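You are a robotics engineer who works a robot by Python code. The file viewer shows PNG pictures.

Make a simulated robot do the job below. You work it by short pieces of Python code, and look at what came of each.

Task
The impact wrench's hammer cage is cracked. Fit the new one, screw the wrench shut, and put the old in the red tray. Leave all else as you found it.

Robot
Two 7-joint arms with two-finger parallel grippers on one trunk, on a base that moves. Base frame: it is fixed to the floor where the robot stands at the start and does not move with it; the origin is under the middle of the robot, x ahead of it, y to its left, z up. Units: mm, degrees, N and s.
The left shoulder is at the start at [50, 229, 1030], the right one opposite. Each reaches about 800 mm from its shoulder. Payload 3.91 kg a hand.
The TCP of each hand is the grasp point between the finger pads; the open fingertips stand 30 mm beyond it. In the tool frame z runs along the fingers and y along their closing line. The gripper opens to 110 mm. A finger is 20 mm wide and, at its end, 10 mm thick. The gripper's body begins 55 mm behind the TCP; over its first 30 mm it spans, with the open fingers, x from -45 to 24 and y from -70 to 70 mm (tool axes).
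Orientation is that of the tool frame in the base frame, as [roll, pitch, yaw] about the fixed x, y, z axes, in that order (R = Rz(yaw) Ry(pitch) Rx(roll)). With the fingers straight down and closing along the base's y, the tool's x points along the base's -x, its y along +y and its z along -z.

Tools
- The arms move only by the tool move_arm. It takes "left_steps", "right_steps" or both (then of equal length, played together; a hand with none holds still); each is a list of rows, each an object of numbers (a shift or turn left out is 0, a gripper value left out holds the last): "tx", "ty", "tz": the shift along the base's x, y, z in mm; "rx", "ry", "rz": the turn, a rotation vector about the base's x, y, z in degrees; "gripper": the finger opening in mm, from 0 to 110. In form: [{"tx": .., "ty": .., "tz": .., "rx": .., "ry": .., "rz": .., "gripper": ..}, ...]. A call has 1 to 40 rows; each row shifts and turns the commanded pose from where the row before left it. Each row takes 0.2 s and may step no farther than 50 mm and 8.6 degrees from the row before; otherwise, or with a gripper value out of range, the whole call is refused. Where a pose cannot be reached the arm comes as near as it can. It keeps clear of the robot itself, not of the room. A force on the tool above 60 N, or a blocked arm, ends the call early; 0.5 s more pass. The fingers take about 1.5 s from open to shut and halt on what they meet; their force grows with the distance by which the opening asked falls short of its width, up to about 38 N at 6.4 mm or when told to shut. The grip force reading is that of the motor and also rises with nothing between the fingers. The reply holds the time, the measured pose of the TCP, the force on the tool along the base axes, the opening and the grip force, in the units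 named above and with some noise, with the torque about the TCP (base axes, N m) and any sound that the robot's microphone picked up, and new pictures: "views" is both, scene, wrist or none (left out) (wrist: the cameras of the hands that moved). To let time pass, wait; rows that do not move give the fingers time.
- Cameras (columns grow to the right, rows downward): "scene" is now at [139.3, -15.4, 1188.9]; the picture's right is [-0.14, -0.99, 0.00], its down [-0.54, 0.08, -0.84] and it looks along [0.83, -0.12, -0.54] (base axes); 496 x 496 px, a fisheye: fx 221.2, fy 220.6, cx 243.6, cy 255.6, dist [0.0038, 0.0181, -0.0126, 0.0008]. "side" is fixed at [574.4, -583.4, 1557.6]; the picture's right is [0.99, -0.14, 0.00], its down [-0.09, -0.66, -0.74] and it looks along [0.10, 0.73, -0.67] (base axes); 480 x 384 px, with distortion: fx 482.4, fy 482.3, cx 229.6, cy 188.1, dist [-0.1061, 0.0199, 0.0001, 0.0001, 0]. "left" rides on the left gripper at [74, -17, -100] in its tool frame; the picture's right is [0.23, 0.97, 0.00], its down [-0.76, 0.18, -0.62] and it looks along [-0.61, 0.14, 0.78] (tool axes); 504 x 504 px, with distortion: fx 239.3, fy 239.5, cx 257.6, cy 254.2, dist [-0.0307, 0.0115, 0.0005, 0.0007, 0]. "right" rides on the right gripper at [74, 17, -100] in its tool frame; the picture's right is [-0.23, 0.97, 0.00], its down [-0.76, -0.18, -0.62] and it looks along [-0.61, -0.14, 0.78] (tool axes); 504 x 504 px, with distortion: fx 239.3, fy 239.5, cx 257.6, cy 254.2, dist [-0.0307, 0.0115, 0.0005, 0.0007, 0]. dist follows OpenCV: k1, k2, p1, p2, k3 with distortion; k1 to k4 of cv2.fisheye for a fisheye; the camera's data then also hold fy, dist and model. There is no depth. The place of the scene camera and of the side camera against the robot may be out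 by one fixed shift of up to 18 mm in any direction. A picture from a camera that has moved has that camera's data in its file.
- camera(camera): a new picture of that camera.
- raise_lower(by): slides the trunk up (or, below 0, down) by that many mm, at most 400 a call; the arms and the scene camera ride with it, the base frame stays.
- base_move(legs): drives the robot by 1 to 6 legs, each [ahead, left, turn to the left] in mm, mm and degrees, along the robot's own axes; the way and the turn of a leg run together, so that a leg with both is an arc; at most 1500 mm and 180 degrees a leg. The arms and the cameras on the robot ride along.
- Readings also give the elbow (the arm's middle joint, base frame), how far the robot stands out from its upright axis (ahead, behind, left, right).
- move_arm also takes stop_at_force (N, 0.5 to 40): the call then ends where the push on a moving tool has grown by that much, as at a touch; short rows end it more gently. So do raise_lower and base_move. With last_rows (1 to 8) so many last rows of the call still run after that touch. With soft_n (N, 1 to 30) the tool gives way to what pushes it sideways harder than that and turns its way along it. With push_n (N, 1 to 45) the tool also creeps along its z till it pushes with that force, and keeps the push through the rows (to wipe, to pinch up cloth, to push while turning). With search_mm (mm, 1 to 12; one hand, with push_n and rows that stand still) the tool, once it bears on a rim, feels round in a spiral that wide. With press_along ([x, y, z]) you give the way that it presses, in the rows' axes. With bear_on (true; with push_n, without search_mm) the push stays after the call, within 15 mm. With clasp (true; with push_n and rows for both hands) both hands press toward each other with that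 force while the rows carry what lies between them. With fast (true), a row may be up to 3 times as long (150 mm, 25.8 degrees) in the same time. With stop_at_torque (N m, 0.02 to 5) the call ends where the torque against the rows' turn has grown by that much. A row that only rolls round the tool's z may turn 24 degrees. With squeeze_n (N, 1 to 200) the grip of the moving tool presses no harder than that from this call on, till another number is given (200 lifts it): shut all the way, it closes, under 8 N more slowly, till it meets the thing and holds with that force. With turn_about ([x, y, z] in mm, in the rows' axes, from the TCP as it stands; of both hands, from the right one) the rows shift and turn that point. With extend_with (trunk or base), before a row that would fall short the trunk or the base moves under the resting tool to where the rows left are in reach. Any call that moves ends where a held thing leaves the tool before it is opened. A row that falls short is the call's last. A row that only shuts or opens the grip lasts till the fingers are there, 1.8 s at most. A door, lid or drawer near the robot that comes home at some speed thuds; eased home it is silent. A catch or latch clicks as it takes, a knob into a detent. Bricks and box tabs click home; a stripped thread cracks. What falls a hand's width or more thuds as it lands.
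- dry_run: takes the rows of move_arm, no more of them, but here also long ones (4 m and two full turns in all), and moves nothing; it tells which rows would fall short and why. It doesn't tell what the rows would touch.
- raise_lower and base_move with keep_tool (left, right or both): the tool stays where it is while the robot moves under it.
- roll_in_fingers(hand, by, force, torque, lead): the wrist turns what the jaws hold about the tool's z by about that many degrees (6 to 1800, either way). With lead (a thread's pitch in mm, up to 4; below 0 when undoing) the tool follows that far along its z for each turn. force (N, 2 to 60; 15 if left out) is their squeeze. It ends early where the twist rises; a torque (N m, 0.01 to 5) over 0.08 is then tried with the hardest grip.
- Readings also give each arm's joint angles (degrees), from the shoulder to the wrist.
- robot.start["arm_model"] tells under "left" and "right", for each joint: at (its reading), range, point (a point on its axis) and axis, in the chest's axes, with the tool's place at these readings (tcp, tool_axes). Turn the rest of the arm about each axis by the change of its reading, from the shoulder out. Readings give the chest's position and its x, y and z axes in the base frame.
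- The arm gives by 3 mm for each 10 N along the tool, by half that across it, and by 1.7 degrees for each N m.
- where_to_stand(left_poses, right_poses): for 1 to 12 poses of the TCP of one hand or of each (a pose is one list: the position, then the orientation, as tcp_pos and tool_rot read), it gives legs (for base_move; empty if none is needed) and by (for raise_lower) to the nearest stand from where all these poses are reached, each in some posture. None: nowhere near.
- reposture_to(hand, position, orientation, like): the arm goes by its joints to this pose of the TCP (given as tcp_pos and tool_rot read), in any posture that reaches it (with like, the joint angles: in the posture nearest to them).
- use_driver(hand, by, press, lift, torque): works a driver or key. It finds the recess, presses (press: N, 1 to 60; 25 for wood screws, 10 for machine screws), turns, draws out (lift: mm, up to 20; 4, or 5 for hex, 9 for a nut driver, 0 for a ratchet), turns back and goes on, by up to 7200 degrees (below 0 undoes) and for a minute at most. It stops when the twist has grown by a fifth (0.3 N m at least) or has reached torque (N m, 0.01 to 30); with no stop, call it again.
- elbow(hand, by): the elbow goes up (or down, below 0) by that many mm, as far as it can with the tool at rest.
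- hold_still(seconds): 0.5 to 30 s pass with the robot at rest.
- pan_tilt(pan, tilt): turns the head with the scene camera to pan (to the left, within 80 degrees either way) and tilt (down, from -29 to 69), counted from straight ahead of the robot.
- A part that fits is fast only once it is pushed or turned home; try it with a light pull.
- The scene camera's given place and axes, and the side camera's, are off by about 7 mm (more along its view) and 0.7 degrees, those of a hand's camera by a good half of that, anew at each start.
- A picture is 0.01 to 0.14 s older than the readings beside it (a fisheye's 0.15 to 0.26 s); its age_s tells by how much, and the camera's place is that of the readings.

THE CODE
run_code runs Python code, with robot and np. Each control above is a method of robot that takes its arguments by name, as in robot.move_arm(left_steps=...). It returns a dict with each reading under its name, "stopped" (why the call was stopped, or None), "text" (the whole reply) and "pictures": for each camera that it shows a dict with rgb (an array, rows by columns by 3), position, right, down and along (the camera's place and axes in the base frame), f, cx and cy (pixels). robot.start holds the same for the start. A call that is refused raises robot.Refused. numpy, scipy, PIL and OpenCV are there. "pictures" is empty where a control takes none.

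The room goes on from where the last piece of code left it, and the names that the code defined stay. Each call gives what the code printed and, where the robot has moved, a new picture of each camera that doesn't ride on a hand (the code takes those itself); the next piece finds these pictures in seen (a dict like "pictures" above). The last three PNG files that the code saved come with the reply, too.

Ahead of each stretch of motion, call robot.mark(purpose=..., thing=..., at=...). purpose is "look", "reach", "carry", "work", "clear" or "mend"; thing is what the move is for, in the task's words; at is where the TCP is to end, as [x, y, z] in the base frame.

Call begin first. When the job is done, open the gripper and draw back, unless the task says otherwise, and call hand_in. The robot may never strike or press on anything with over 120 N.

Request:
begin()

```text
The code runs in /workdir/runs/start0.
clock: 0.0
left_tcp_pos: [410.1, 75.9, 1067.3]
left_tool_rot: [-180.0, 0.0, -179.9]
left_ft_force: [-0.7, -0.6, -0.5]
left_torque: [0.0, 0.0, 0.0]
left_gripper_width: 110.0
left_grip_force: 0.0
left_joint angles: [112.6, 24.5, -77.4, 92.3, -67.2, 110.0, -105.7]
left_elbow: [315.2, 342.4, 1146.8]
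right_tcp_pos: [379.7, -294.3, 1014.1]
right_tool_rot: [-180.0, -0.1, -180.0]
right_ft_force: [0.5, 0.3, 0.1]
right_torque: [-0.01, 0.02, 0.02]
right_gripper_width: 110.1
right_grip_force: 0.0
right_joint angles: [-18.8, 129.2, 33.3, 111.0, -52.5, 84.9, -142.8]
right_elbow: [131.9, -462.6, 1219.5]
trunk travel left (down, up): [-250.0, 253.0]
robot x, y, heading: [0.2, -4.3, 0.1]
stands out: [455.0, 295.0, 405.0, 537.0]
chest position: [0.9, -0.3, 1029.6]
chest axes: [[1.0, 0.0, 0.0], [0.0, 1.0, 0.0], [0.0, 0.0, 1.0]]
head pan, tilt: [-8.0, 33.0]
at 0 s; pictures: scene, side
```

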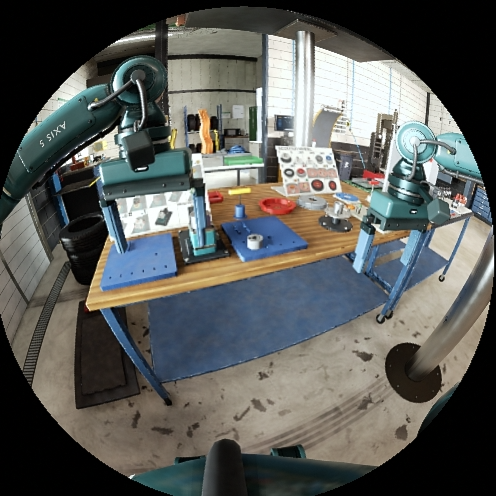

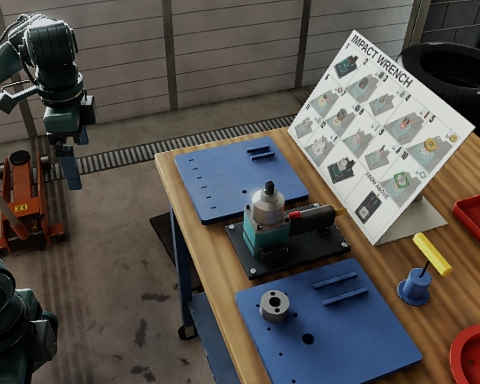

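```python
from PIL import Image
import cv2, json
print(robot.start.keys())
print(robot.start['arm_model'])
def save(p,name,crop=None,k=1):
    im=Image.fromarray(p['rgb'])
    if crop: im=im.crop(crop)
    if k!=1: im=im.resize((int(im.width*k),int(im.height*k)),Image.LANCZOS)
    im.save(name)
P={}
for c in ['scene','side','left','right']:
    r=robot.camera(camera=c)
    P[c]=r['pictures'][c]
    print(c,{k:v for k,v in P[c].items() if k!='rgb'})
save(P['side'],'side.png',(140,20,480,384),3.5)
save(P['left'],'left.png',k=2)
save(P['right'],'right.png',k=2)
```

```text
dict_keys(['stopped', 'text', 'clock', 'left_tcp_pos', 'left_tool_rot', 'left_ft_force', 'left_torque', 'left_gripper_width', 'left_grip_force', 'left_joint angles', 'left_elbow', 'right_tcp_pos', 'right_tool_rot', 'right_ft_force', 'right_torque', 'right_gripper_width', 'right_grip_force', 'right_joint angles', 'right_elbow', 'trunk travel left (down, up)', 'robot x, y, heading', 'stands out', 'chest position', 'chest axes', 'head pan, tilt', 'pictures', 'arm_model'])
{'left': {'at': [112.64, 24.49, -77.42, 92.32, -67.18, 109.98, -105.67], 'range': [[-66.0, 170.0], [-23.0, 147.0], [-147.0, 147.0], [2.0, 144.0], [-164.0, 164.0], [-115.0, 115.0], [-172.0, 172.0]], 'point': [[50.0, 164.6, 0.0], [50.0, 229.0, 0.0], [128.1, 267.6, 32.6], [316.2, 339.8, 115.7], [357.7, 260.5, 155.9], [409.8, 76.0, 225.7], [409.8, 76.0, 170.7]], 'axis': [[0.0, -1.0, 0.0], [-0.3849, 0.0, 0.9229], [-0.8399, -0.4146, -0.3503], [0.459, -0.1983, -0.866], [-0.2553, 0.9042, -0.3423], [0.9624, 0.2717, 0.0001], [-0.0003, 0.0006, 1.0]], 'slides': [False, False, False, False, False, False, False], 'tcp': [409.8, 75.9, 35.7], 'tool_axes': [[-1.0, -0.0017, -0.0003], [-0.0017, 1.0, -0.0006], [0.0003, -0.0006, -1.0]]}, 'right': {'at': [-18.78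, 129.17, 33.3, 111.0, -52.52, 84.86, -142.83], 'range': [[-66.0, 170.0], [-23.0, 147.0], [-147.0, 147.0], [2.0, 144.0], [-164.0, 164.0], [-115.0, 115.0], [-172.0, 172.0]], 'point': [[50.0, -164.6, 0.0], [50.0, -229.0, 0.0], [68.9, -301.1, 55.6], [131.6, -462.4, 188.1], [218.3, -416.6, 191.6], [380.2, -293.9, 173.4], [380.2, -293.9, 118.4]], 'axis': [[0.0, -1.0, 0.0], [-0.9467, 0.0, 0.322], [0.2034, -0.7752, 0.598], [-0.3111, 0.5279, 0.7902], [0.7938, 0.6016, -0.0894], [-0.6041, 0.7969, -0.0002], [0.0002, 0.0, -1.0]], 'slides': [False, False, False, False, False, False, False], 'tcp': [380.2, -293.9, -16.6], 'tool_axes': [[-1.0, 0.0001, -0.0002], [0.0001, 1.0, 0.0], [0.0002, 0.0, -1.0]]}}
scene {'position': array([ 139.3,  -15.4, 1188.9]), 'right': array([-0.1387, -0.9903,  0.    ]), 'down': array([-0.5397,  0.0756, -0.8385]), 'along': array([ 0.8304, -0.1163, -0.5449]), 'f': 221.2, 'cx': 243.6, 'cy': 255.6, 'fy': 220.6, 'dist': array([ 0.0038,  0.0181, -0.0126,  0.0008]), 'model': 'fisheye', 'age_s': 0.236}
side {'position': array([ 574.4, -583.4, 1557.6]), 'right': array([ 0.9907, -0.136 ,  0.    ]), 'down': array([-0.0912, -0.6643, -0.7419]), 'along': array([ 0.1009,  0.735 , -0.6705]), 'f': 482.4, 'cx': 229.6, 'cy': 188.1, 'fy': 482.3, 'dist': array([-1.061e-01,  1.990e-02,  1.000e-04,  1.000e-04,  0.000e+00]), 'model': 'radial', 'age_s': 0.088}
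left {'position': array([ 336.5,   59.4, 1165.9]), 'right': array([-0.2286,  0.9736, -0.0018]), 'down': array([0.7606, 0.1798, 0.6238]), 'along': array([ 0.6077,  0.1412, -0.7816]), 'f': 239.3, 'cx': 257.6, 'cy': 254.2, 'fy': 239.5, 'dist': array([-0.0307,  0.0115,  0.0005,  0.0007,  0.    ]), 'model': 'radial', 'age_s': 0.044}
right {'position': array([ 306.7, -276.3, 1114.3]), 'right': array([ 2.269e-01,  9.739e-01, -4.000e-04]), 'down': array([ 0.7611, -0.177 ,  0.6239]), 'along': array([ 0.6076, -0.1419, -0.7815]), 'f': 239.3, 'cx': 257.6, 'cy': 254.2, 'fy': 239.5, 'dist': array([-0.0307,  0.0115,  0.0005,  0.0007,  0.    ]), 'model': 'radial', 'age_s': 0.048}
at 0 s; pictures: side.png, left.png, right.png
```

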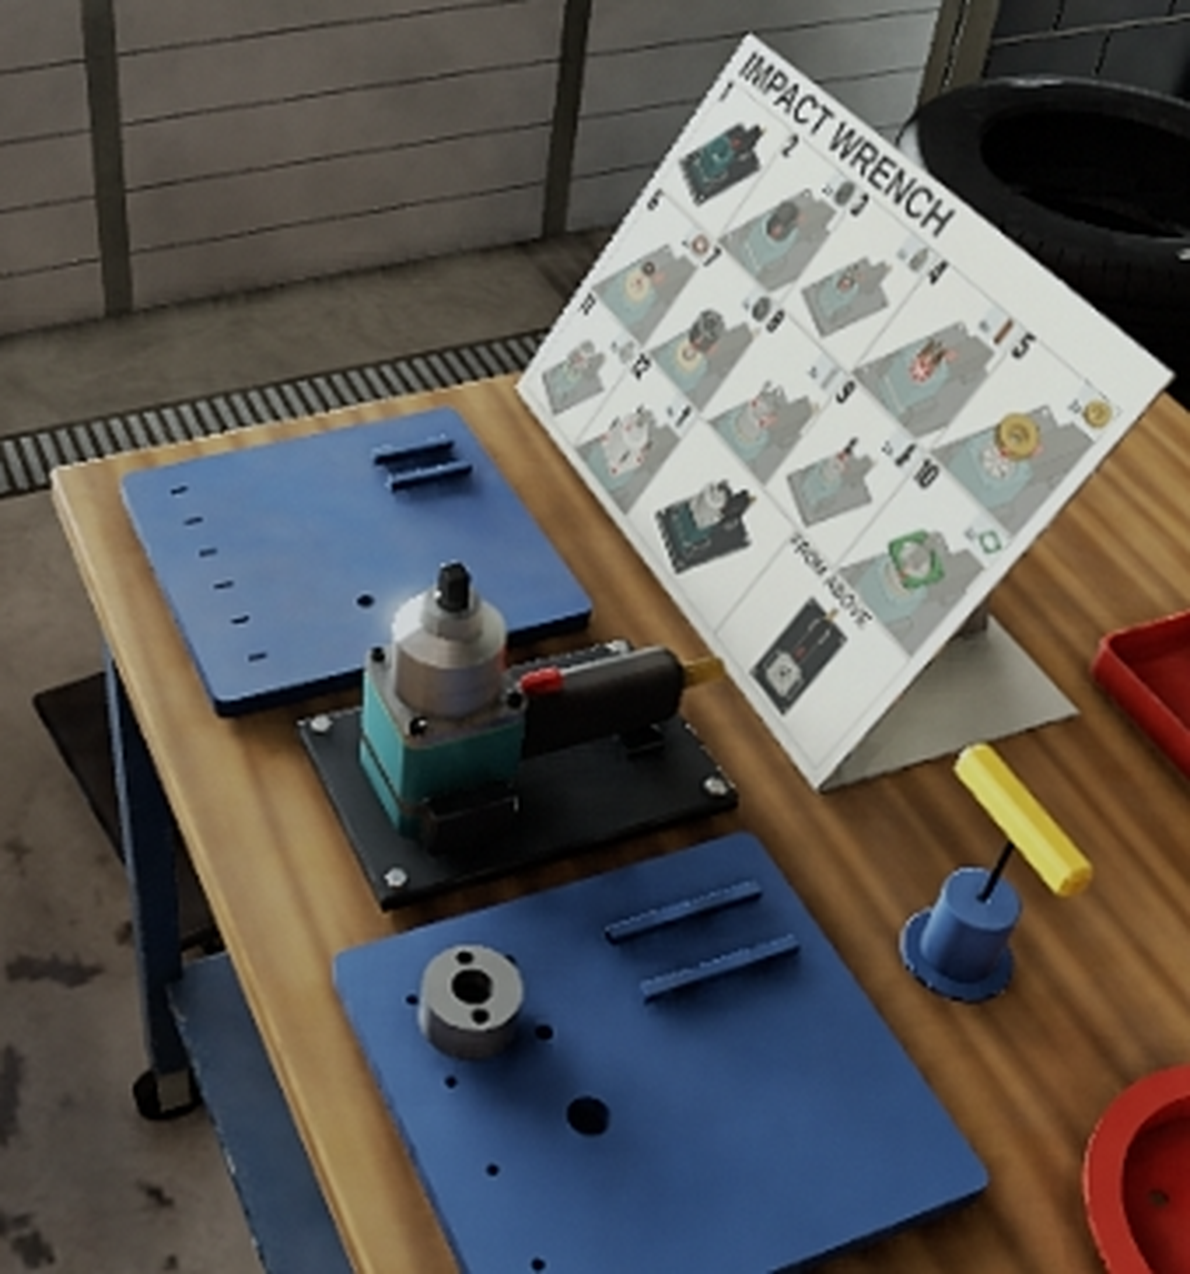

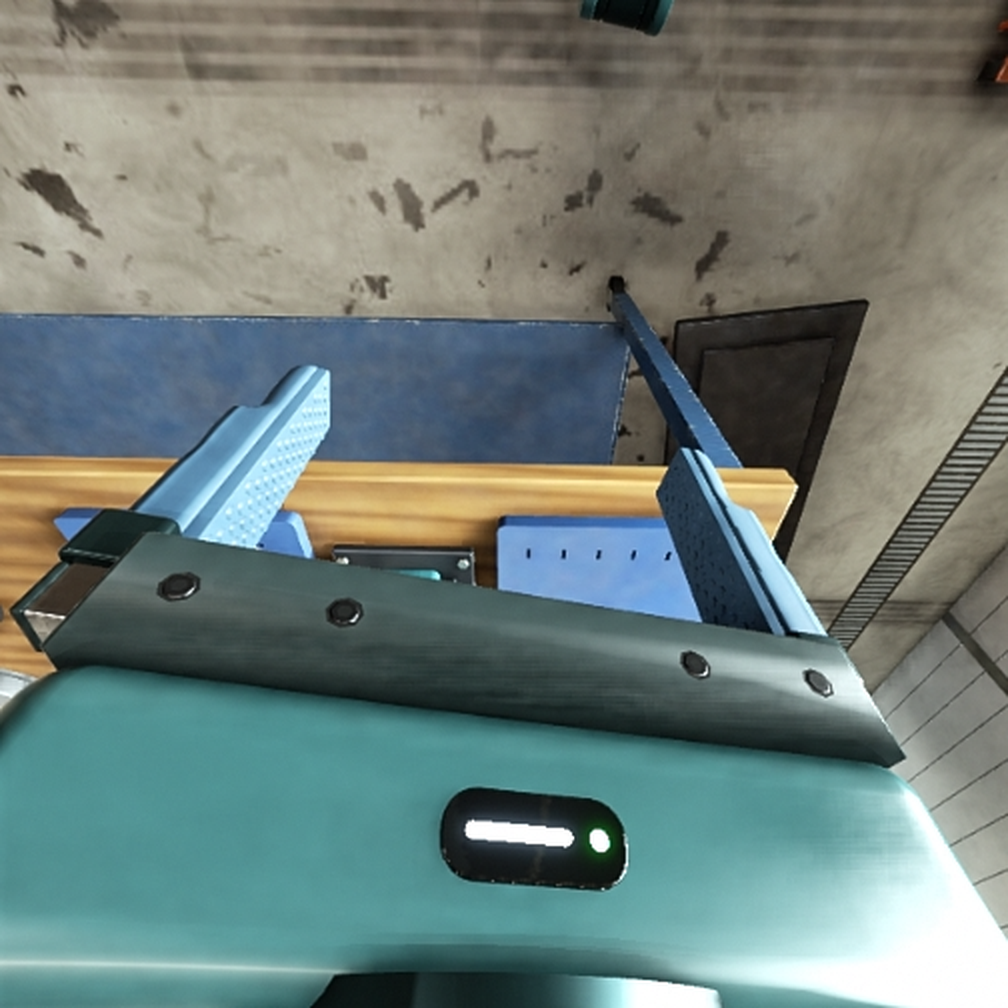

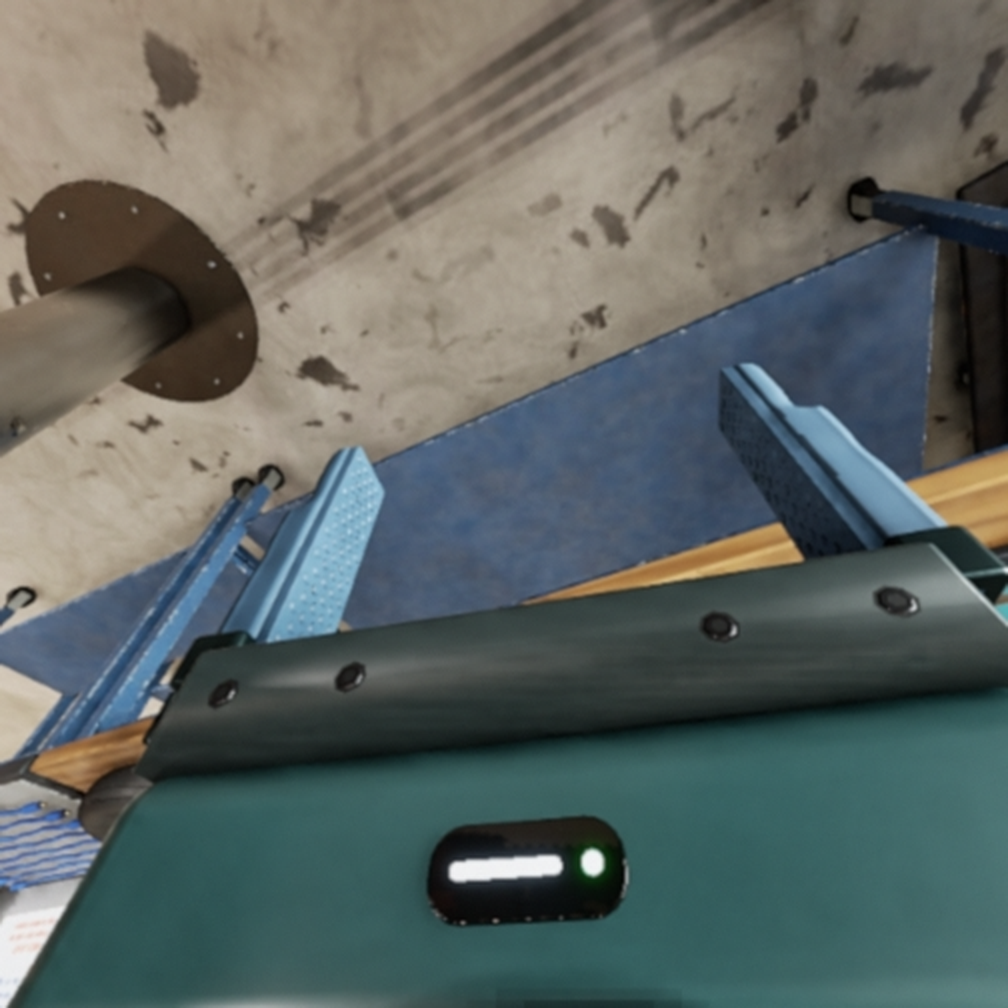

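```python
from scipy.spatial.transform import Rotation as Rot
def Kmat(p): return np.array([[p['f'],0,p['cx']],[0,p.get('fy',p['f']),p['cy']],[0,0,1.]])
def Rc(p):
    M=np.array([p['right'],p['down'],p['along']]); u,s,vt=np.linalg.svd(M); return u@vt
def ray(p,uv):
    pt=np.array(uv,float).reshape(-1,1,2)
    if p['model']=='fisheye': n=cv2.fisheye.undistortPoints(pt,Kmat(p),np.array(p['dist']))
    else: n=cv2.undistortPointsIter(pt,Kmat(p),np.array(p['dist']),None,None,(3,50,1e-9))
    n=n.reshape(-1,2); d=np.c_[n,np.ones(len(n))]@Rc(p)
    d/=np.linalg.norm(d,axis=1)[:,None]
    return d[0] if np.ndim(uv)==1 else d
def proj(p,X):
    X=np.array(X,float); Xc=(X.reshape(-1,3)-p['position'])@Rc(p).T
    x=Xc[:,0]/Xc[:,2]; y=Xc[:,1]/Xc[:,2]; d=p['dist']
    if p['model']=='fisheye':
        r=np.hypot(Xc[:,0],Xc[:,1]); th=np.arctan2(r,Xc[:,2]); td=th*(1+d[0]*th**2+d[1]*th**4+d[2]*th**6+d[3]*th**8)
        xd=td*Xc[:,0]/np.maximum(r,1e-9); yd=td*Xc[:,1]/np.maximum(r,1e-9)
    else:
        r2=x*x+y*y; k=1+d[0]*r2+d[1]*r2**2+d[4]*r2**3
        xd=x*k+2*d[2]*x*y+d[3]*(r2+2*x*x); yd=y*k+d[2]*(r2+2*y*y)+2*d[3]*x*y
    uv=np.c_[p['f']*xd+p['cx'],p.get('fy',p['f'])*yd+p['cy']]
    return uv[0] if X.ndim==1 else uv
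def onz(p,uv,z):
    d=ray(p,uv); t=(z-p['position'][2])/d[...,2]
    return p['position']+d*np.array(t)[...,None]
def tri(*obs):
    A=np.zeros((3,3));b=np.zeros(3)
    for p,uv in obs:
        d=ray(p,uv);M=np.eye(3)-np.outer(d,d);A+=M;b+=M@p['position']
    X=np.linalg.solve(A,b)
    return X,[np.round(proj(p,X)-uv,1) for p,uv in obs]
def avg(c,n=6):
    ps=[robot.camera(camera=c)['pictures'][c] for i in range(n)]
    q=dict(ps[-1]); q['rgb']=np.clip(np.mean([p['rgb'].astype(float) for p in ps],0)+.5,0,255).astype(np.uint8)
    for k in ['position','right','down','along']: q[k]=np.mean([p[k] for p in ps],0)
    return q
from PIL import ImageDraw
def zoom(p,name,box,k=None,gam=1.0,grid=True,pts=None):
    x0,y0,x1,y1=box
    if k is None: k=int(1000/max(x1-x0,y1-y0))
    a=p['rgb'][y0:y1,x0:x1]
    a=cv2.resize(a,None,fx=k,fy=k,interpolation=cv2.INTER_CUBIC)
    if gam!=1: a=(255*(a/255.)**gam).astype(np.uint8)
    im=Image.fromarray(a); d=ImageDraw.Draw(im)
    if grid:
        st=10 if k>=5 else 20
        for x in range((x0//st+1)*st,x1,st):
            X=(x-x0+.5)*k; d.line([(X,0),(X,8)],fill=(255,255,0)); d.text((X+2,8),str(x),fill=(255,255,0))
        for y in range((y0//st+1)*st,y1,st):
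            Y=(y-y0+.5)*k; d.line([(0,Y),(8,Y)],fill=(255,255,0)); d.text((10,Y-4),str(y),fill=(255,255,0))
    if pts is not None:
        for u,v in np.reshape(pts,(-1,2)):
            X=(u-x0+.5)*k;Y=(v-y0+.5)*k; d.ellipse([X-1.5,Y-1.5,X+1.5,Y+1.5],fill=(255,0,255))
    im.save(name); return k
np.set_printoptions(precision=2,suppress=True)
S0=avg('side',10); C0=avg('scene',10)
src=np.float32([[354.3,29.7],[475.5,127],[374,246],[287.7,130.5]])
H=cv2.getPerspectiveTransform(src,np.float32([[0,0],[1400,0],[1400,1000],[0,1000]]))
Image.fromarray(cv2.warpPerspective(S0['rgb'],H,(1400,1000),flags=cv2.INTER_LANCZOS4)).save('board.png')
zoom(C0,'sc.png',(80,140,380,320),k=4)
zoom(S0,'sd.png',(215,170,365,330),k=7,gam=.7)
```

```text
at 0 s; pictures: board.png, sc.png, sd.png
```

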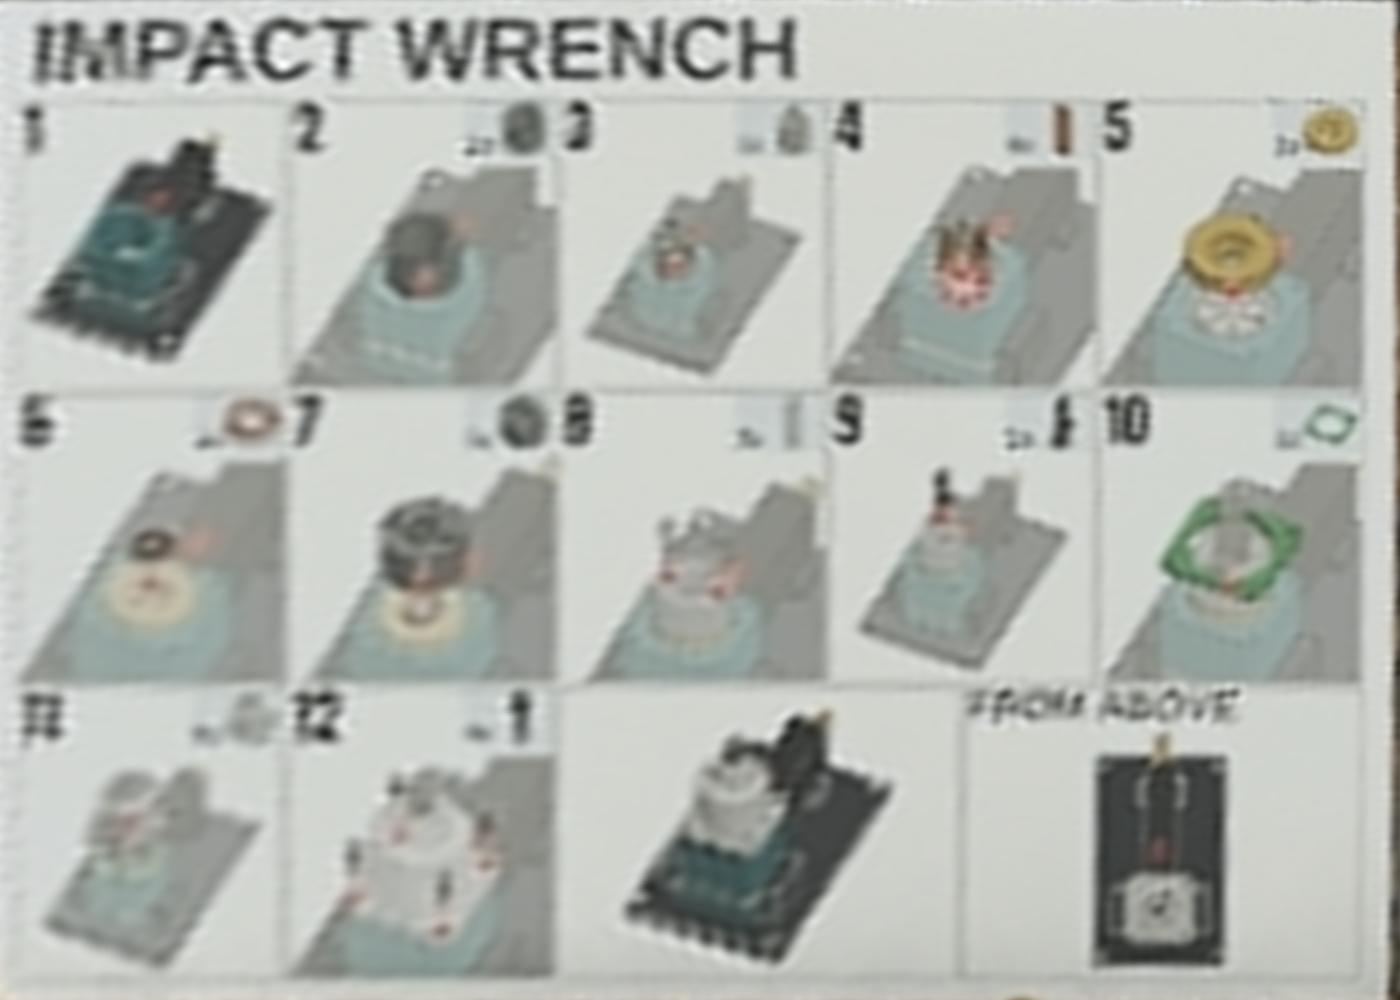

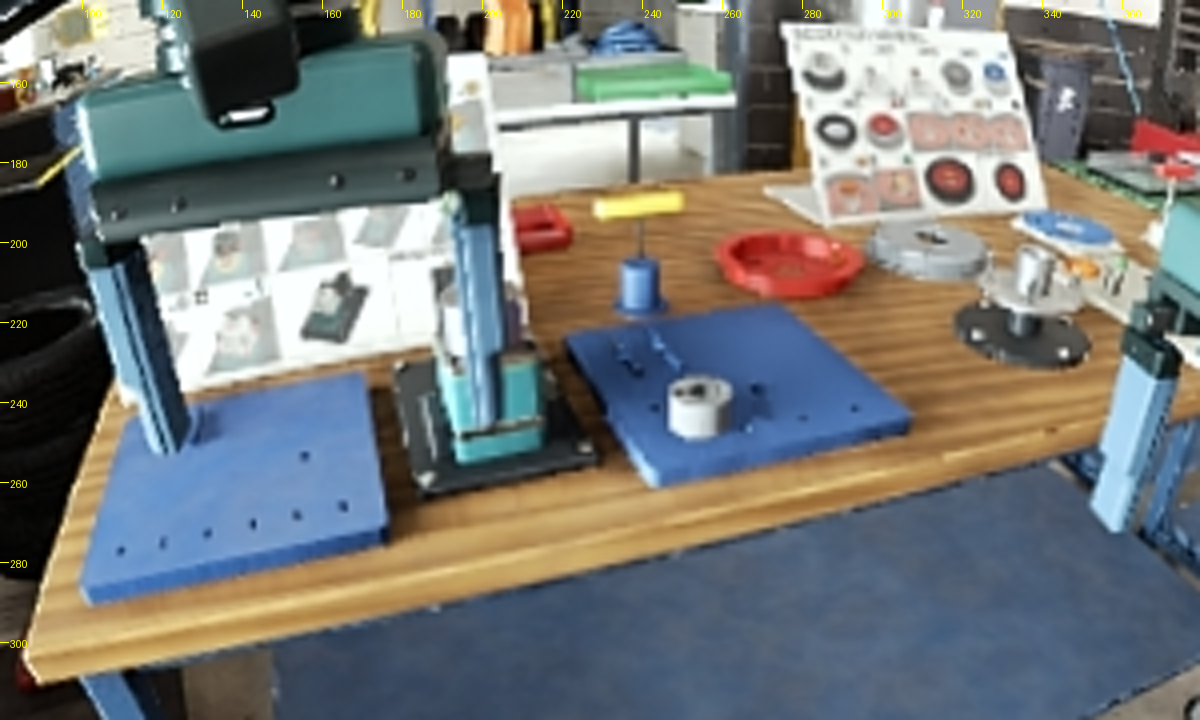

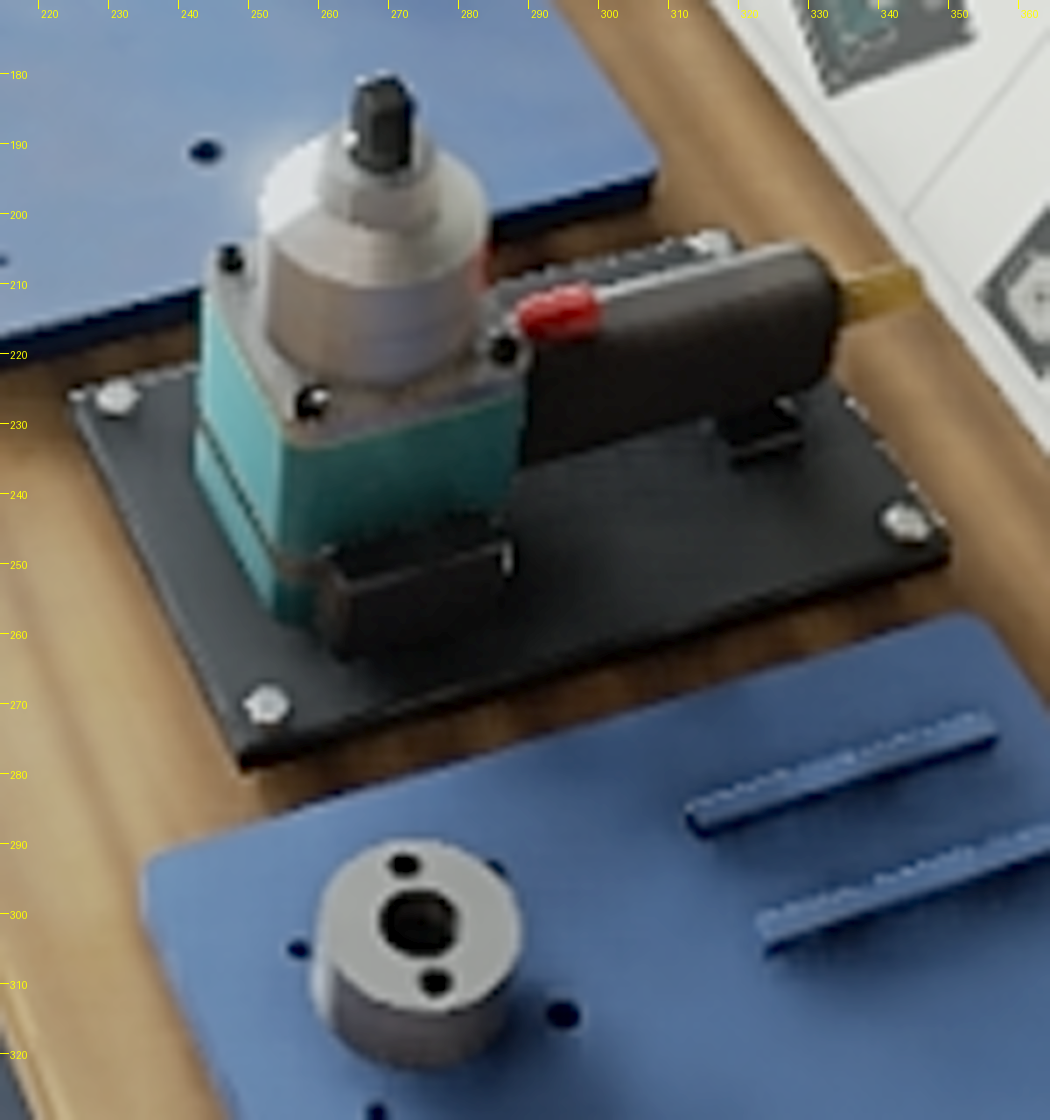

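```python
def sc(x,y): return (80+x/4-.5,140+y/4-.5)
def sd(x,y): return (215+x/7-.5,170+y/7-.5)
def s35(x,y): return (140+x/3.5-.5,20+y/3.5-.5)
pairs={'cage':(sc(700,387),sd(419,922)),'boltFL':(sc(427,477),sd(117,397)),'boltFR':(sc(585,448),sd(267,705)),
'matLhole':(sc(305,456),sd(205,151)),'slot1':(sc(121,551),s35(179,490)),'slot6':(sc(343,507),s35(258,657)),
'Tkey':(sc(639,205),s35(1022,815)),'holder':(sc(640,261),s35(982,897)),'tablecorner':(sc(25,655),s35(52,470)),
'matRfar':(sc(775,305),s35(988,1180)),'bighole':(sc(757,389),s35(587,1115)),'boardBR':(sc(528,332),s35(820,790))}
for k,(a,b) in pairs.items():
    print(k,*tri((C0,a),(S0,b)))
zoom(C0,'sc.png',(195,170,315,230),k=10)
zoom(S0,'sd.png',(380,180,480,384),k=5,gam=.7)
zoom(C0,'sc2.png',(280,130,480,330),k=5)
```

```text
cage [ 712.66 -128.88  878.46] [array([0.1, 0.1]), array([ 0.1, -0.2])]
boltFL [667.75  76.76 848.39] [array([-0.6, -0.6]), array([-0.3,  1.2])]
boltFR [691.55 -38.21 847.56] [array([-0.6, -0.5]), array([-0.4,  1.2])]
matLhole [709.37 176.   848.97] [array([-0.6, -0.6]), array([-0.2,  1.2])]
slot1 [603.11 295.89 850.61] [array([-1.1, -1.1]), array([-0.1,  1.9])]
slot6 [637.73 134.38 849.13] [array([-0.8, -0.8]), array([-0.3,  1.4])]
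Tkey [ 982.19 -116.05  942.74] [array([-0., -0.]), array([-0. ,  0.1])]
holder [ 978.39 -117.22  883.42] [array([0.2, 0.2]), array([ 0.1, -0.7])]
tablecorner [518.11 348.61 834.59] [array([-1.5, -1.4]), array([-0.2,  2.3])]
matRfar [ 935.59 -248.36  846.13] [array([0.2, 0.2]), array([ 0.2, -0.8])]
bighole [ 758.75 -186.54  847.58] [array([0.3, 0.3]), array([ 0.3, -0.8])]
boardBR [945.62   1.85 830.38] [array([-0.5, -0.5]), array([-0.2,  1.3])]
at 0 s; pictures: sc.png, sd.png, sc2.png
```

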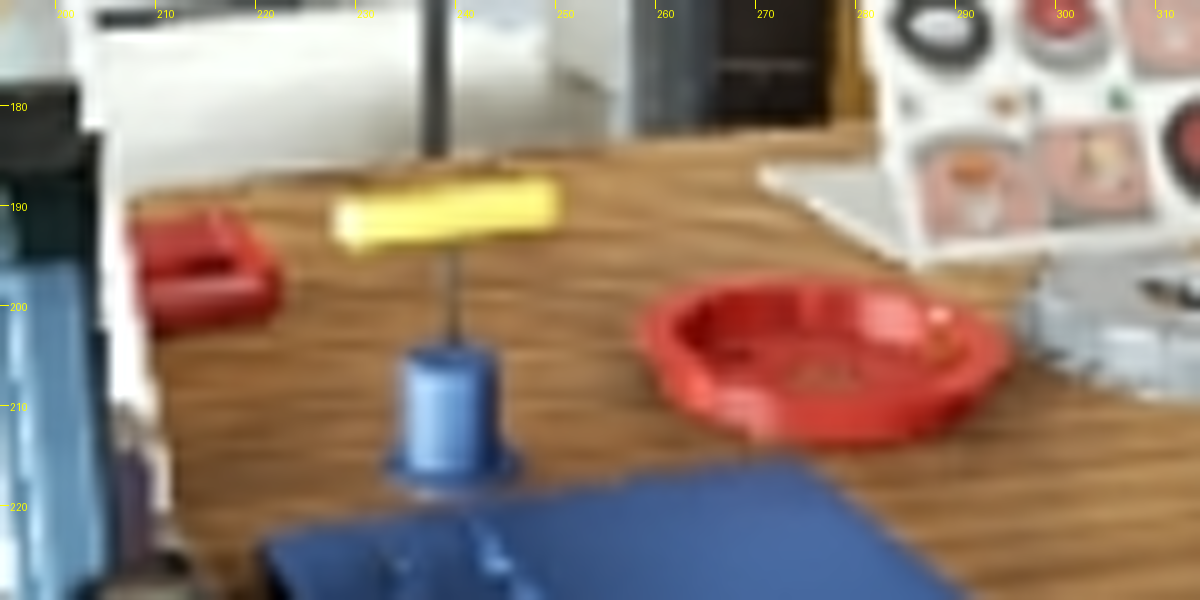

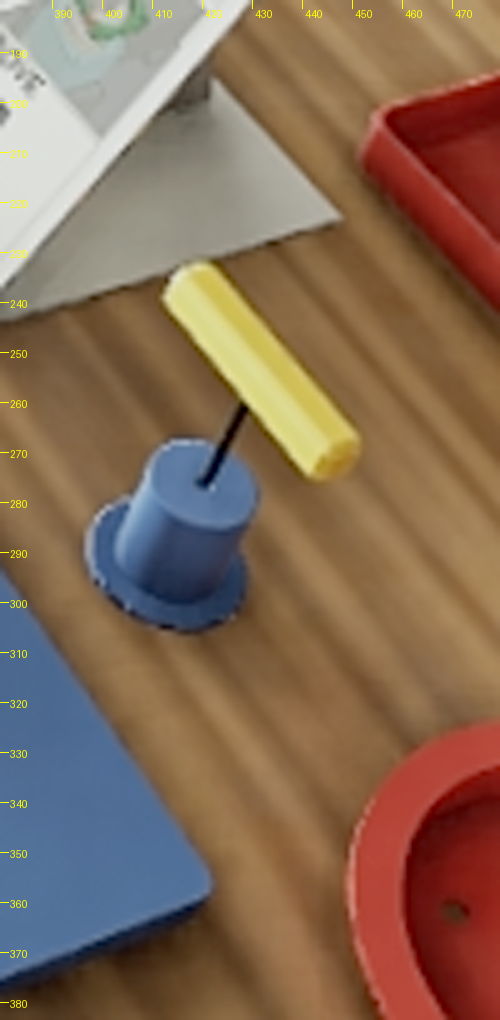

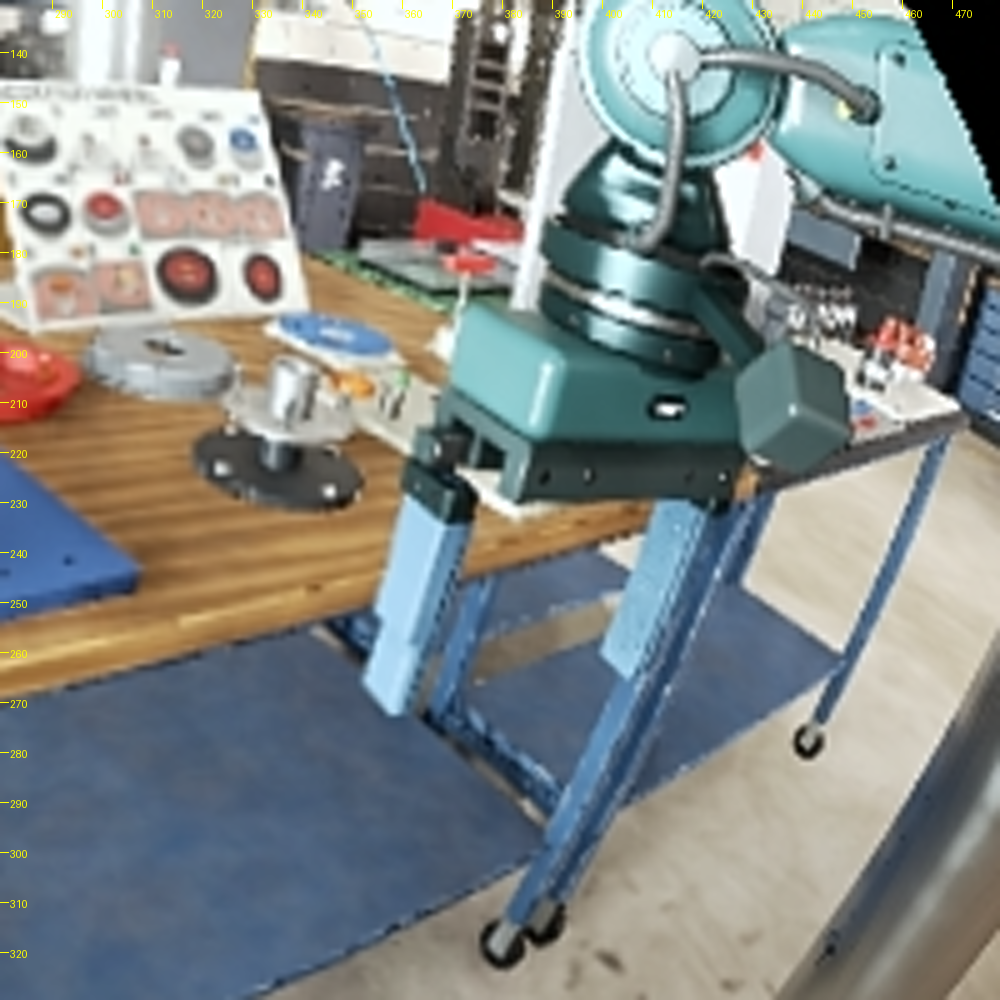

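```python
print('tray near-left corner',onz(S0,(453,205),858),onz(S0,(479,232),858),onz(S0,(479,195),858))
print('tray scene',onz(C0,(222,198),858),onz(C0,(217,191),858),onz(C0,(209,199),858),onz(C0,(208,192),858))
print('tray scene bottom',onz(C0,(221,201),833),onz(C0,(210,202.5),833))
print('table front',[onz(C0,uv,833) for uv in [(86,303),(150,290),(200,279),(280,262),(350,249)]])
print('table front side',[onz(S0,uv,833) for uv in [(155,154),(190,245),(243,383)]])
print('table back',[onz(C0,uv,833) for uv in [(208,188.5),(240,185),(275,182)]])
print('shelf front',[onz(C0,uv,z) for z in (150,200,250) for uv in [(152,384),(250,360),(385,305)]])
print('wheels',onz(C0,(168,404),0),onz(C0,(381,322),0),'pole',onz(C0,(413,372),0))
print('base', [onz(C0,uv,z) for z in (100,200,300) for uv in [(190,457),(288,447)]])
print('anvil',onz(S0,(269,183),975), 'screws',[onz(S0,sd(*uv),915) for uv in [(231,258),(311,400),(504,349)]])
print('board',[onz(S0,uv,833) for uv in [(287.7,130.5),(374,246),(447,223)]], tri((S0,(475.5,127)),(C0,sc(487,56))))
for pose in [[1170,0,890,180,0,-168],[1170,0,890,180,45,-168],[980,-117,940,180,0,-168]]:
    print(robot.where_to_stand(right_poses=[pose]))
```

```text
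tray near-left corner [1143.57   65.66  858.  ] [1160.43  -15.9   858.  ] [1217.79   86.9   858.  ]
tray scene [1161.14  -53.95  858.  ] [1289.05  -33.63  858.  ] [1158.52    8.53  858.  ] [1280.98   14.33  858.  ]
tray scene bottom [1190.51  -49.48  833.  ] [1178.36    5.23  833.  ]
table front [array([515.34, 342.14, 833.  ]), array([556.49, 164.13, 833.  ]), array([587.41,  35.2 , 833.  ]), array([ 633.98, -189.49,  833.  ]), array([ 672.44, -451.72,  833.  ])]
table front side [array([520.08, 358.53, 833.  ]), array([582.63,  54.64, 833.  ]), array([ 642.27, -243.24,  833.  ])]
table back [array([1443.72,   17.25,  833.  ]), array([1486.72, -181.46,  833.  ]), array([1546.08, -423.64,  833.  ])]
shelf front [array([617.02, 379.75, 150.  ]), array([ 726.33, -131.29,  150.  ]), array([  929.55, -1158.64,   150.  ]), array([594.03, 360.73, 200.  ]), array([ 698.08, -125.71,  200.  ]), array([  891.52, -1103.61,   200.  ]), array([571.04, 341.72, 250.  ]), array([ 669.83, -120.14,  250.  ]), array([  853.49, -1048.59,   250.  ])]
wheels [561.05 333.72   0.  ] [  891.91 -1169.91     0.  ] pole [  419.61 -1166.42     0.  ]
base [array([252.18, 201.56, 100.  ]), array([ 246.89, -226.46,  100.  ]), array([241.81, 181.64, 200.  ]), array([ 237.  , -207.08,  200.  ]), array([231.45, 161.71, 300.  ]), array([ 227.12, -187.69,  300.  ])]
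anvil [735.15  59.21 975.  ] screws [array([697.86,  64.9 , 915.  ]), array([709.9 ,   9.65, 915.  ]), array([764.  ,  20.85, 915.  ])]
board [array([862.81, 410.93, 833.  ]), array([945.64,   0.82, 833.  ]), array([1124.48,   39.11,  833.  ])] (array([1091.91,   29.36, 1087.49]), [array([-0. ,  0.7]), array([-0.2, -0.2])])
{'stopped': None, 'text': 'legs: None\nby: None', 'legs': None, 'by': None, 'pictures': {}}
{'stopped': None, 'text': 'legs: [[300.0, 0.0, 0.0], [0.0, 0.0, 60.0]]\nby: 0.0', 'legs': [[300.0, 0.0, 0.0], [0.0, 0.0, 60.0]], 'by': 0.0, 'pictures': {}}
{'stopped': None, 'text': 'legs: [[300.0, 0.0, 0.0], [0.0, 0.0, 60.0]]\nby: 0.0', 'legs': [[300.0, 0.0, 0.0], [0.0, 0.0, 60.0]], 'by': 0.0, 'pictures': {}}
at 0 s; pictures: scene, side
```

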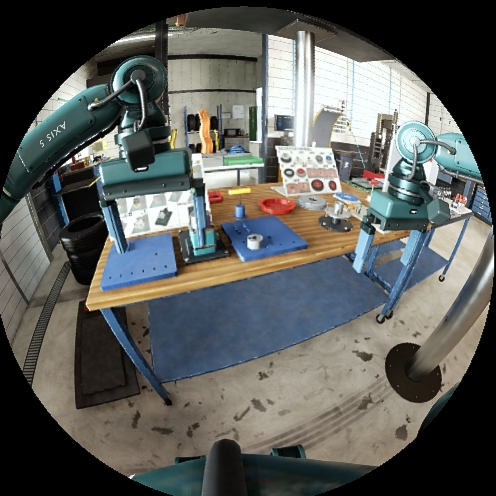

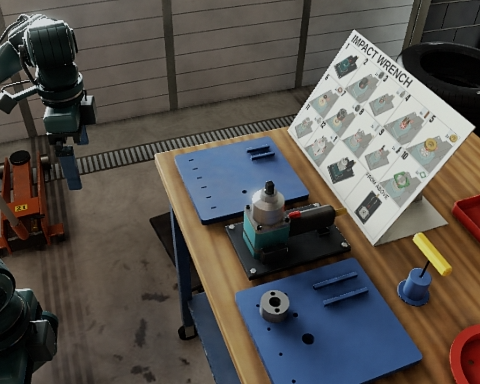

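```python
from scipy.optimize import least_squares
AM=robot.start['arm_model']
def fk(h,q,full=False):
    m=AM[h]; R=np.eye(3); t=np.zeros(3); pts=[]
    for i in range(7):
        a=np.array(m['axis'][i]);a=a/np.linalg.norm(a);p=np.array(m['point'][i])
        pts.append(R@p+t)
        Ri=Rot.from_rotvec(a*np.radians(q[i]-m['at'][i])).as_matrix()
        t=t+R@(p-Ri@p); R=R@Ri
    X=R@np.array(m['tcp'])+t; Rt=R@np.array(m['tool_axes']).T
    return (X,Rt,pts) if full else (X,Rt)
def Rz(a): return Rot.from_euler('z',a,degrees=True).as_matrix()
def RPY(r): return Rot.from_euler('xyz',r,degrees=True).as_matrix()
def ik(h,X,R,stand,zc,q0,margin=3):
    Rb=Rz(stand[2]); Xc=Rb.T@(np.array(X)-[stand[0],stand[1],zc]); Rt=Rb.T@R
    rg=np.array(AM[h]['range']); q0=np.clip(q0,rg[:,0]+margin+.1,rg[:,1]-margin-.1)
    def f(q):
        x,r=fk(h,q); return np.r_[x-Xc,200*Rot.from_matrix(r@Rt.T).as_rotvec(),0.003*(q-q0)]
    s=least_squares(f,q0,bounds=(rg[:,0]+margin,rg[:,1]-margin))
    return s.x,np.linalg.norm(s.fun[:6]),Rb@fk(h,s.x,True)[2][3]+[stand[0],stand[1],zc]
TH=11.5
def T(u,v,z=0): return Rz(TH)@np.array([u,v,z],float)
def UV(X): return np.array(X)@Rz(TH)
def down(yaw,tilt=0): # yaw: direction the camera looks (base deg); tilt forward
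    return RPY([180,tilt,yaw-180])
q0=np.array(AM['right']['at'])
tests={'key':(T(937,-310,1010),down(TH+90)),'keylow':(T(937,-310,935),down(TH+90)),'wrench':(T(725,-104,940),down(TH+45)),'drv':(T(725,-104,1030),down(TH+45)),'drvhi':(T(725,-104,1110),down(TH+45)),'cage':(T(673,-268,890),down(TH+45)),'hole':(T(640,-420,890),down(TH+45)),'rails':(T(800,-260,920),down(TH+45)),'tray':(T(1180,-245,880),down(TH+15,40))}
for su,sv,hd in [(290,-200,0),(290,-200,30),(290,-150,45),(290,-250,45),(290,-200,55),(250,-150,45)]:
  for zc in (1030,1130):
    st=list(T(su,sv)[:2])+[TH+hd]
    print((su,sv,hd,zc),{k:round(ik('right',X,R,st,zc,q0)[1],1) for k,(X,R) in tests.items()})
```

```text
(290, -200, 0, 1030) {'key': np.float64(192.4), 'keylow': np.float64(180.0), 'wrench': np.float64(159.0), 'drv': np.float64(159.7), 'drvhi': np.float64(169.8), 'cage': np.float64(34.6), 'hole': np.float64(0.0), 'rails': np.float64(76.6), 'tray': np.float64(268.8)}
(290, -200, 0, 1130) {'key': np.float64(177.0), 'keylow': np.float64(173.7), 'wrench': np.float64(174.8), 'drv': np.float64(159.8), 'drvhi': np.float64(158.3), 'cage': np.float64(60.2), 'hole': np.float64(0.0), 'rails': np.float64(95.0), 'tray': np.float64(302.6)}
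(290, -200, 30, 1030) {'key': np.float64(150.7), 'keylow': np.float64(133.3), 'wrench': np.float64(0.0), 'drv': np.float64(2.9), 'drvhi': np.float64(20.5), 'cage': np.float64(0.0), 'hole': np.float64(27.7), 'rails': np.float64(0.0), 'tray': np.float64(56.4)}
(290, -200, 30, 1130) {'key': np.float64(125.9), 'keylow': np.float64(105.1), 'wrench': np.float64(11.7), 'drv': np.float64(0.0), 'drvhi': np.float64(0.0), 'cage': np.float64(0.0), 'hole': np.float64(27.4), 'rails': np.float64(0.0), 'tray': np.float64(98.8)}
(290, -150, 45, 1030) {'key': np.float64(163.4), 'keylow': np.float64(132.4), 'wrench': np.float64(0.0), 'drv': np.float64(0.0), 'drvhi': np.float64(0.0), 'cage': np.float64(36.3), 'hole': np.float64(53.4), 'rails': np.float64(0.0), 'tray': np.float64(2.0)}
(290, -150, 45, 1130) {'key': np.float64(121.4), 'keylow': np.float64(38.5), 'wrench': np.float64(0.0), 'drv': np.float64(0.0), 'drvhi': np.float64(0.0), 'cage': np.float64(35.8), 'hole': np.float64(20.1), 'rails': np.float64(0.0), 'tray': np.float64(27.8)}
(290, -250, 45, 1030) {'key': np.float64(130.2), 'keylow': np.float64(122.6), 'wrench': np.float64(0.0), 'drv': np.float64(0.0), 'drvhi': np.float64(0.0), 'cage': np.float64(15.2), 'hole': np.float64(56.1), 'rails': np.float64(0.0), 'tray': np.float64(4.9)}
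(290, -250, 45, 1130) {'key': np.float64(114.5), 'keylow': np.float64(91.2), 'wrench': np.float64(0.0), 'drv': np.float64(0.0), 'drvhi': np.float64(0.0), 'cage': np.float64(15.1), 'hole': np.float64(54.9), 'rails': np.float64(0.0), 'tray': np.float64(47.3)}
(290, -200, 55, 1030) {'key': np.float64(150.0), 'keylow': np.float64(128.4), 'wrench': np.float64(0.0), 'drv': np.float64(0.0), 'drvhi': np.float64(0.0), 'cage': np.float64(49.2), 'hole': np.float64(69.5), 'rails': np.float64(0.0), 'tray': np.float64(0.0)}
(290, -200, 55, 1130) {'key': np.float64(116.9), 'keylow': np.float64(26.3), 'wrench': np.float64(0.0), 'drv': np.float64(0.0), 'drvhi': np.float64(0.0), 'cage': np.float64(48.3), 'hole': np.float64(35.6), 'rails': np.float64(0.0), 'tray': np.float64(0.0)}
(250, -150, 45, 1030) {'key': np.float64(169.2), 'keylow': np.float64(137.8), 'wrench': np.float64(0.0), 'drv': np.float64(0.0), 'drvhi': np.float64(0.0), 'cage': np.float64(7.4), 'hole': np.float64(40.0), 'rails': np.float64(0.0), 'tray': np.float64(29.4)}
(250, -150, 45, 1130) {'key': np.float64(47.7), 'keylow': np.float64(27.7), 'wrench': np.float64(0.0), 'drv': np.float64(0.0), 'drvhi': np.float64(0.0), 'cage': np.float64(7.4), 'hole': np.float64(10.8), 'rails': np.float64(0.0), 'tray': np.float64(60.2)}
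at 0 s; pictures: none, as the robot has not moved
```

```python
for k,uv in {'h1':s35(412,999),'h2':s35(451,1081),'h3':s35(492,1169),'h4':s35(538,1264),'p1':s35(512,958),'p2':s35(544,1031),'big':s35(587,1115),'r1a':s35(610,938),'r1b':s35(760,893),'r2a':s35(645,998),'r2b':s35(798,950),'Lr1':s35(378,460),'Lr2':s35(470,470),'matNL':s35(335,962),'matFL':s35(748,833),'matFR':s35(988,1180)}.items():
    print(k,UV(onz(S0,uv,848)))
print('holes scene',[UV(onz(C0,sc(*uv),848)) for uv in [(654,408),(748,428),(802,418),(854,408),(757,389),(908,413),(655,472)]])
print('wheel',tri((P['left'],(313,14)),(C0,(190,458))))
rng=np.random.default_rng(0)
def best(h,X,R,st,zc,n=6):
    rg=np.array(AM[h]['range']);out=[]
    for j7 in (-120,0,120):
        q0=np.array([40,60,-30 if h=='left' else 30,70,-50,80,j7],float)
        out.append(ik(h,X,R,st,zc,q0))
    return min(out,key=lambda o:round(o[1],1))
tests=[('right','key',T(937,-310,1020),TH-90),('right','keylow',T(937,-310,935),TH-90),('right','drv',T(752,-77,1030),TH-90),('right','drvhi',T(752,-77,1110),TH-90),
('left','wr',T(752,-77,940),TH+225),('left','wr2',T(700,-130,940),TH+45),('left','cage',T(673,-268,880),TH+90),('left','h4',T(635,-400,880),TH+45),('left','rails',T(790,-270,900),TH+45)]
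for su,sv,hd,zc in [(290,-250,10,1150),(300,-250,10,1150),(290,-230,12,1150)]:
    st=list(T(su,sv)[:2])+[TH+hd]; print(su,sv,hd,zc,st)
    for h,k,X,y in tests:
        q,e,el=best(h,X,down(y),st,zc); print('  ',k,round(e,1),q.round(0),UV(el).round(0))
```

```text
h1 [ 651.34 -247.15  848.  ]
h2 [ 651.71 -296.79  848.  ]
h3 [ 651.68 -346.04  848.  ]
h4 [ 652.35 -395.55  848.  ]
p1 [ 708.32 -241.19  848.  ]
p2 [ 705.4  -286.26  848.  ]
big [ 705.02 -335.51  848.  ]
r1a [ 760.92 -246.86  848.  ]
r1b [ 848.83 -247.87  848.  ]
r2a [ 761.02 -285.9   848.  ]
r2b [ 848.75 -286.88  848.  ]
Lr1 [790.85 166.13 848.  ]
Lr2 [846.1  135.09 848.  ]
matNL [ 622.79 -213.47  848.  ]
matFL [ 863.47 -209.6   848.  ]
matFR [ 865.03 -431.6   848.  ]
holes scene [array([ 705.45, -243.12,  848.  ]), array([ 652.71, -300.14,  848.  ]), array([ 652.83, -346.6 ,  848.  ]), array([ 653.55, -394.43,  848.  ]), array([ 707.78, -333.48,  848.  ]), array([ 632.22, -433.01,  848.  ]), array([ 619.1 , -213.55,  848.  ])]
wheel (array([216.2 , 152.24, 392.23]), [array([-3.9,  0.3]), array([-2.7,  0.6])])
290 -250 10 1150 [np.float64(334.0201479443399), np.float64(-187.16447517422026), 21.5]
   key 0.0 [  82.   10.  -46.   43. -129.  110.  -57.] [ 688. -451. 1118.]
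   keylow 0.0 [  73.   10.  -46.   44. -132.  103.  -58.] [ 679. -455. 1071.]
   drv 0.0 [  81.  -10.  -61.   62. -113.  112.  -15.] [ 662. -344. 1115.]
   drvhi 0.0 [ 96. -11. -66.  55. -98. 112. -15.] [ 660. -342. 1190.]
   wr 0.0 [  63.   20.  -56.   91. -117.  112.   93.] [ 550.  120. 1026.]
   wr2 0.0 [  69.   21.  -69.  102. -107.  106.  -70.] [ 559.  124. 1051.]
   cage 0.0 [  60.   -1.  -74.   91. -121.  105.  -17.] [ 572.    7. 1002.]
   h4 8.1 [  73.  -20.  -90.   75. -107.   90.  -50.] [ 589.  -91. 1067.]
   rails 0.0 [  76.  -10.  -80.   57. -108.   93.  -80.] [ 602.  -36. 1082.]
300 -250 10 1150 [np.float64(343.8193949905482), np.float64(-185.1707958300483), 21.5]
   key 0.0 [  80.   11.  -46.   48. -128.  112.  -55.] [ 697. -460. 1109.]
   keylow 0.0 [  71.   12.  -46.   50. -132.  105.  -55.] [ 687. -464. 1062.]
   drv 0.0 [  81.   -9.  -62.   65. -112.  112.  -12.] [ 674. -347. 1114.]
   drvhi 0.0 [ 96. -10. -67.  58. -97. 112. -13.] [ 672. -345. 1190.]
   wr 0.0 [  63.   21.  -57.   94. -116.  112.   95.] [ 556.  126. 1026.]
   wr2 0.0 [  68.   21.  -69.  104. -107.  107.  -69.] [ 566.  127. 1048.]
   cage 0.0 [  59.   -1.  -73.   93. -121.  106.  -15.] [579.   8. 997.]
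   h4 7.1 [ 73. -20. -90.  77.  73. -91. 132.] [ 598.  -92. 1064.]
   rails 0.0 [  75.   -8.  -80.   61. -109.   94.  -78.] [ 611.  -28. 1077.]
290 -230 12 1150 [np.float64(330.03278925599597), np.float64(-167.56598108180364), 23.5]
   key 0.0 [  79.   17.  -47.   50. -126.  112.  -56.] [ 694. -455. 1108.]
   keylow 0.0 [  70.   16.  -44.   51. -132.  105.  -57.] [ 683. -457. 1058.]
   drv 0.0 [  82.   -3.  -63.   70. -108.  112.  -11.] [ 680. -349. 1113.]
   drvhi 0.0 [ 96.  -3. -68.  64. -94. 112. -11.] [ 679. -347. 1189.]
   wr 0.0 [  64.   14.  -57.   88. -118.  112.   93.] [ 551.  121. 1026.]
   wr2 0.0 [  71.   15.  -71.   98. -107.  105.  -70.] [ 561.  126. 1056.]
   cage 0.0 [  62.   -7.  -76.   85. -120.  103.  -17.] [ 569.    8. 1011.]
   h4 30.5 [  72.  -20.  -90.   77. -108.   86.  -50.] [ 582.  -61. 1063.]
   rails 0.0 [  78.  -17.  -81.   49. -107.   91.  -82.] [ 592.  -43. 1090.]
at 0 s; pictures: none, as the robot has not moved
```

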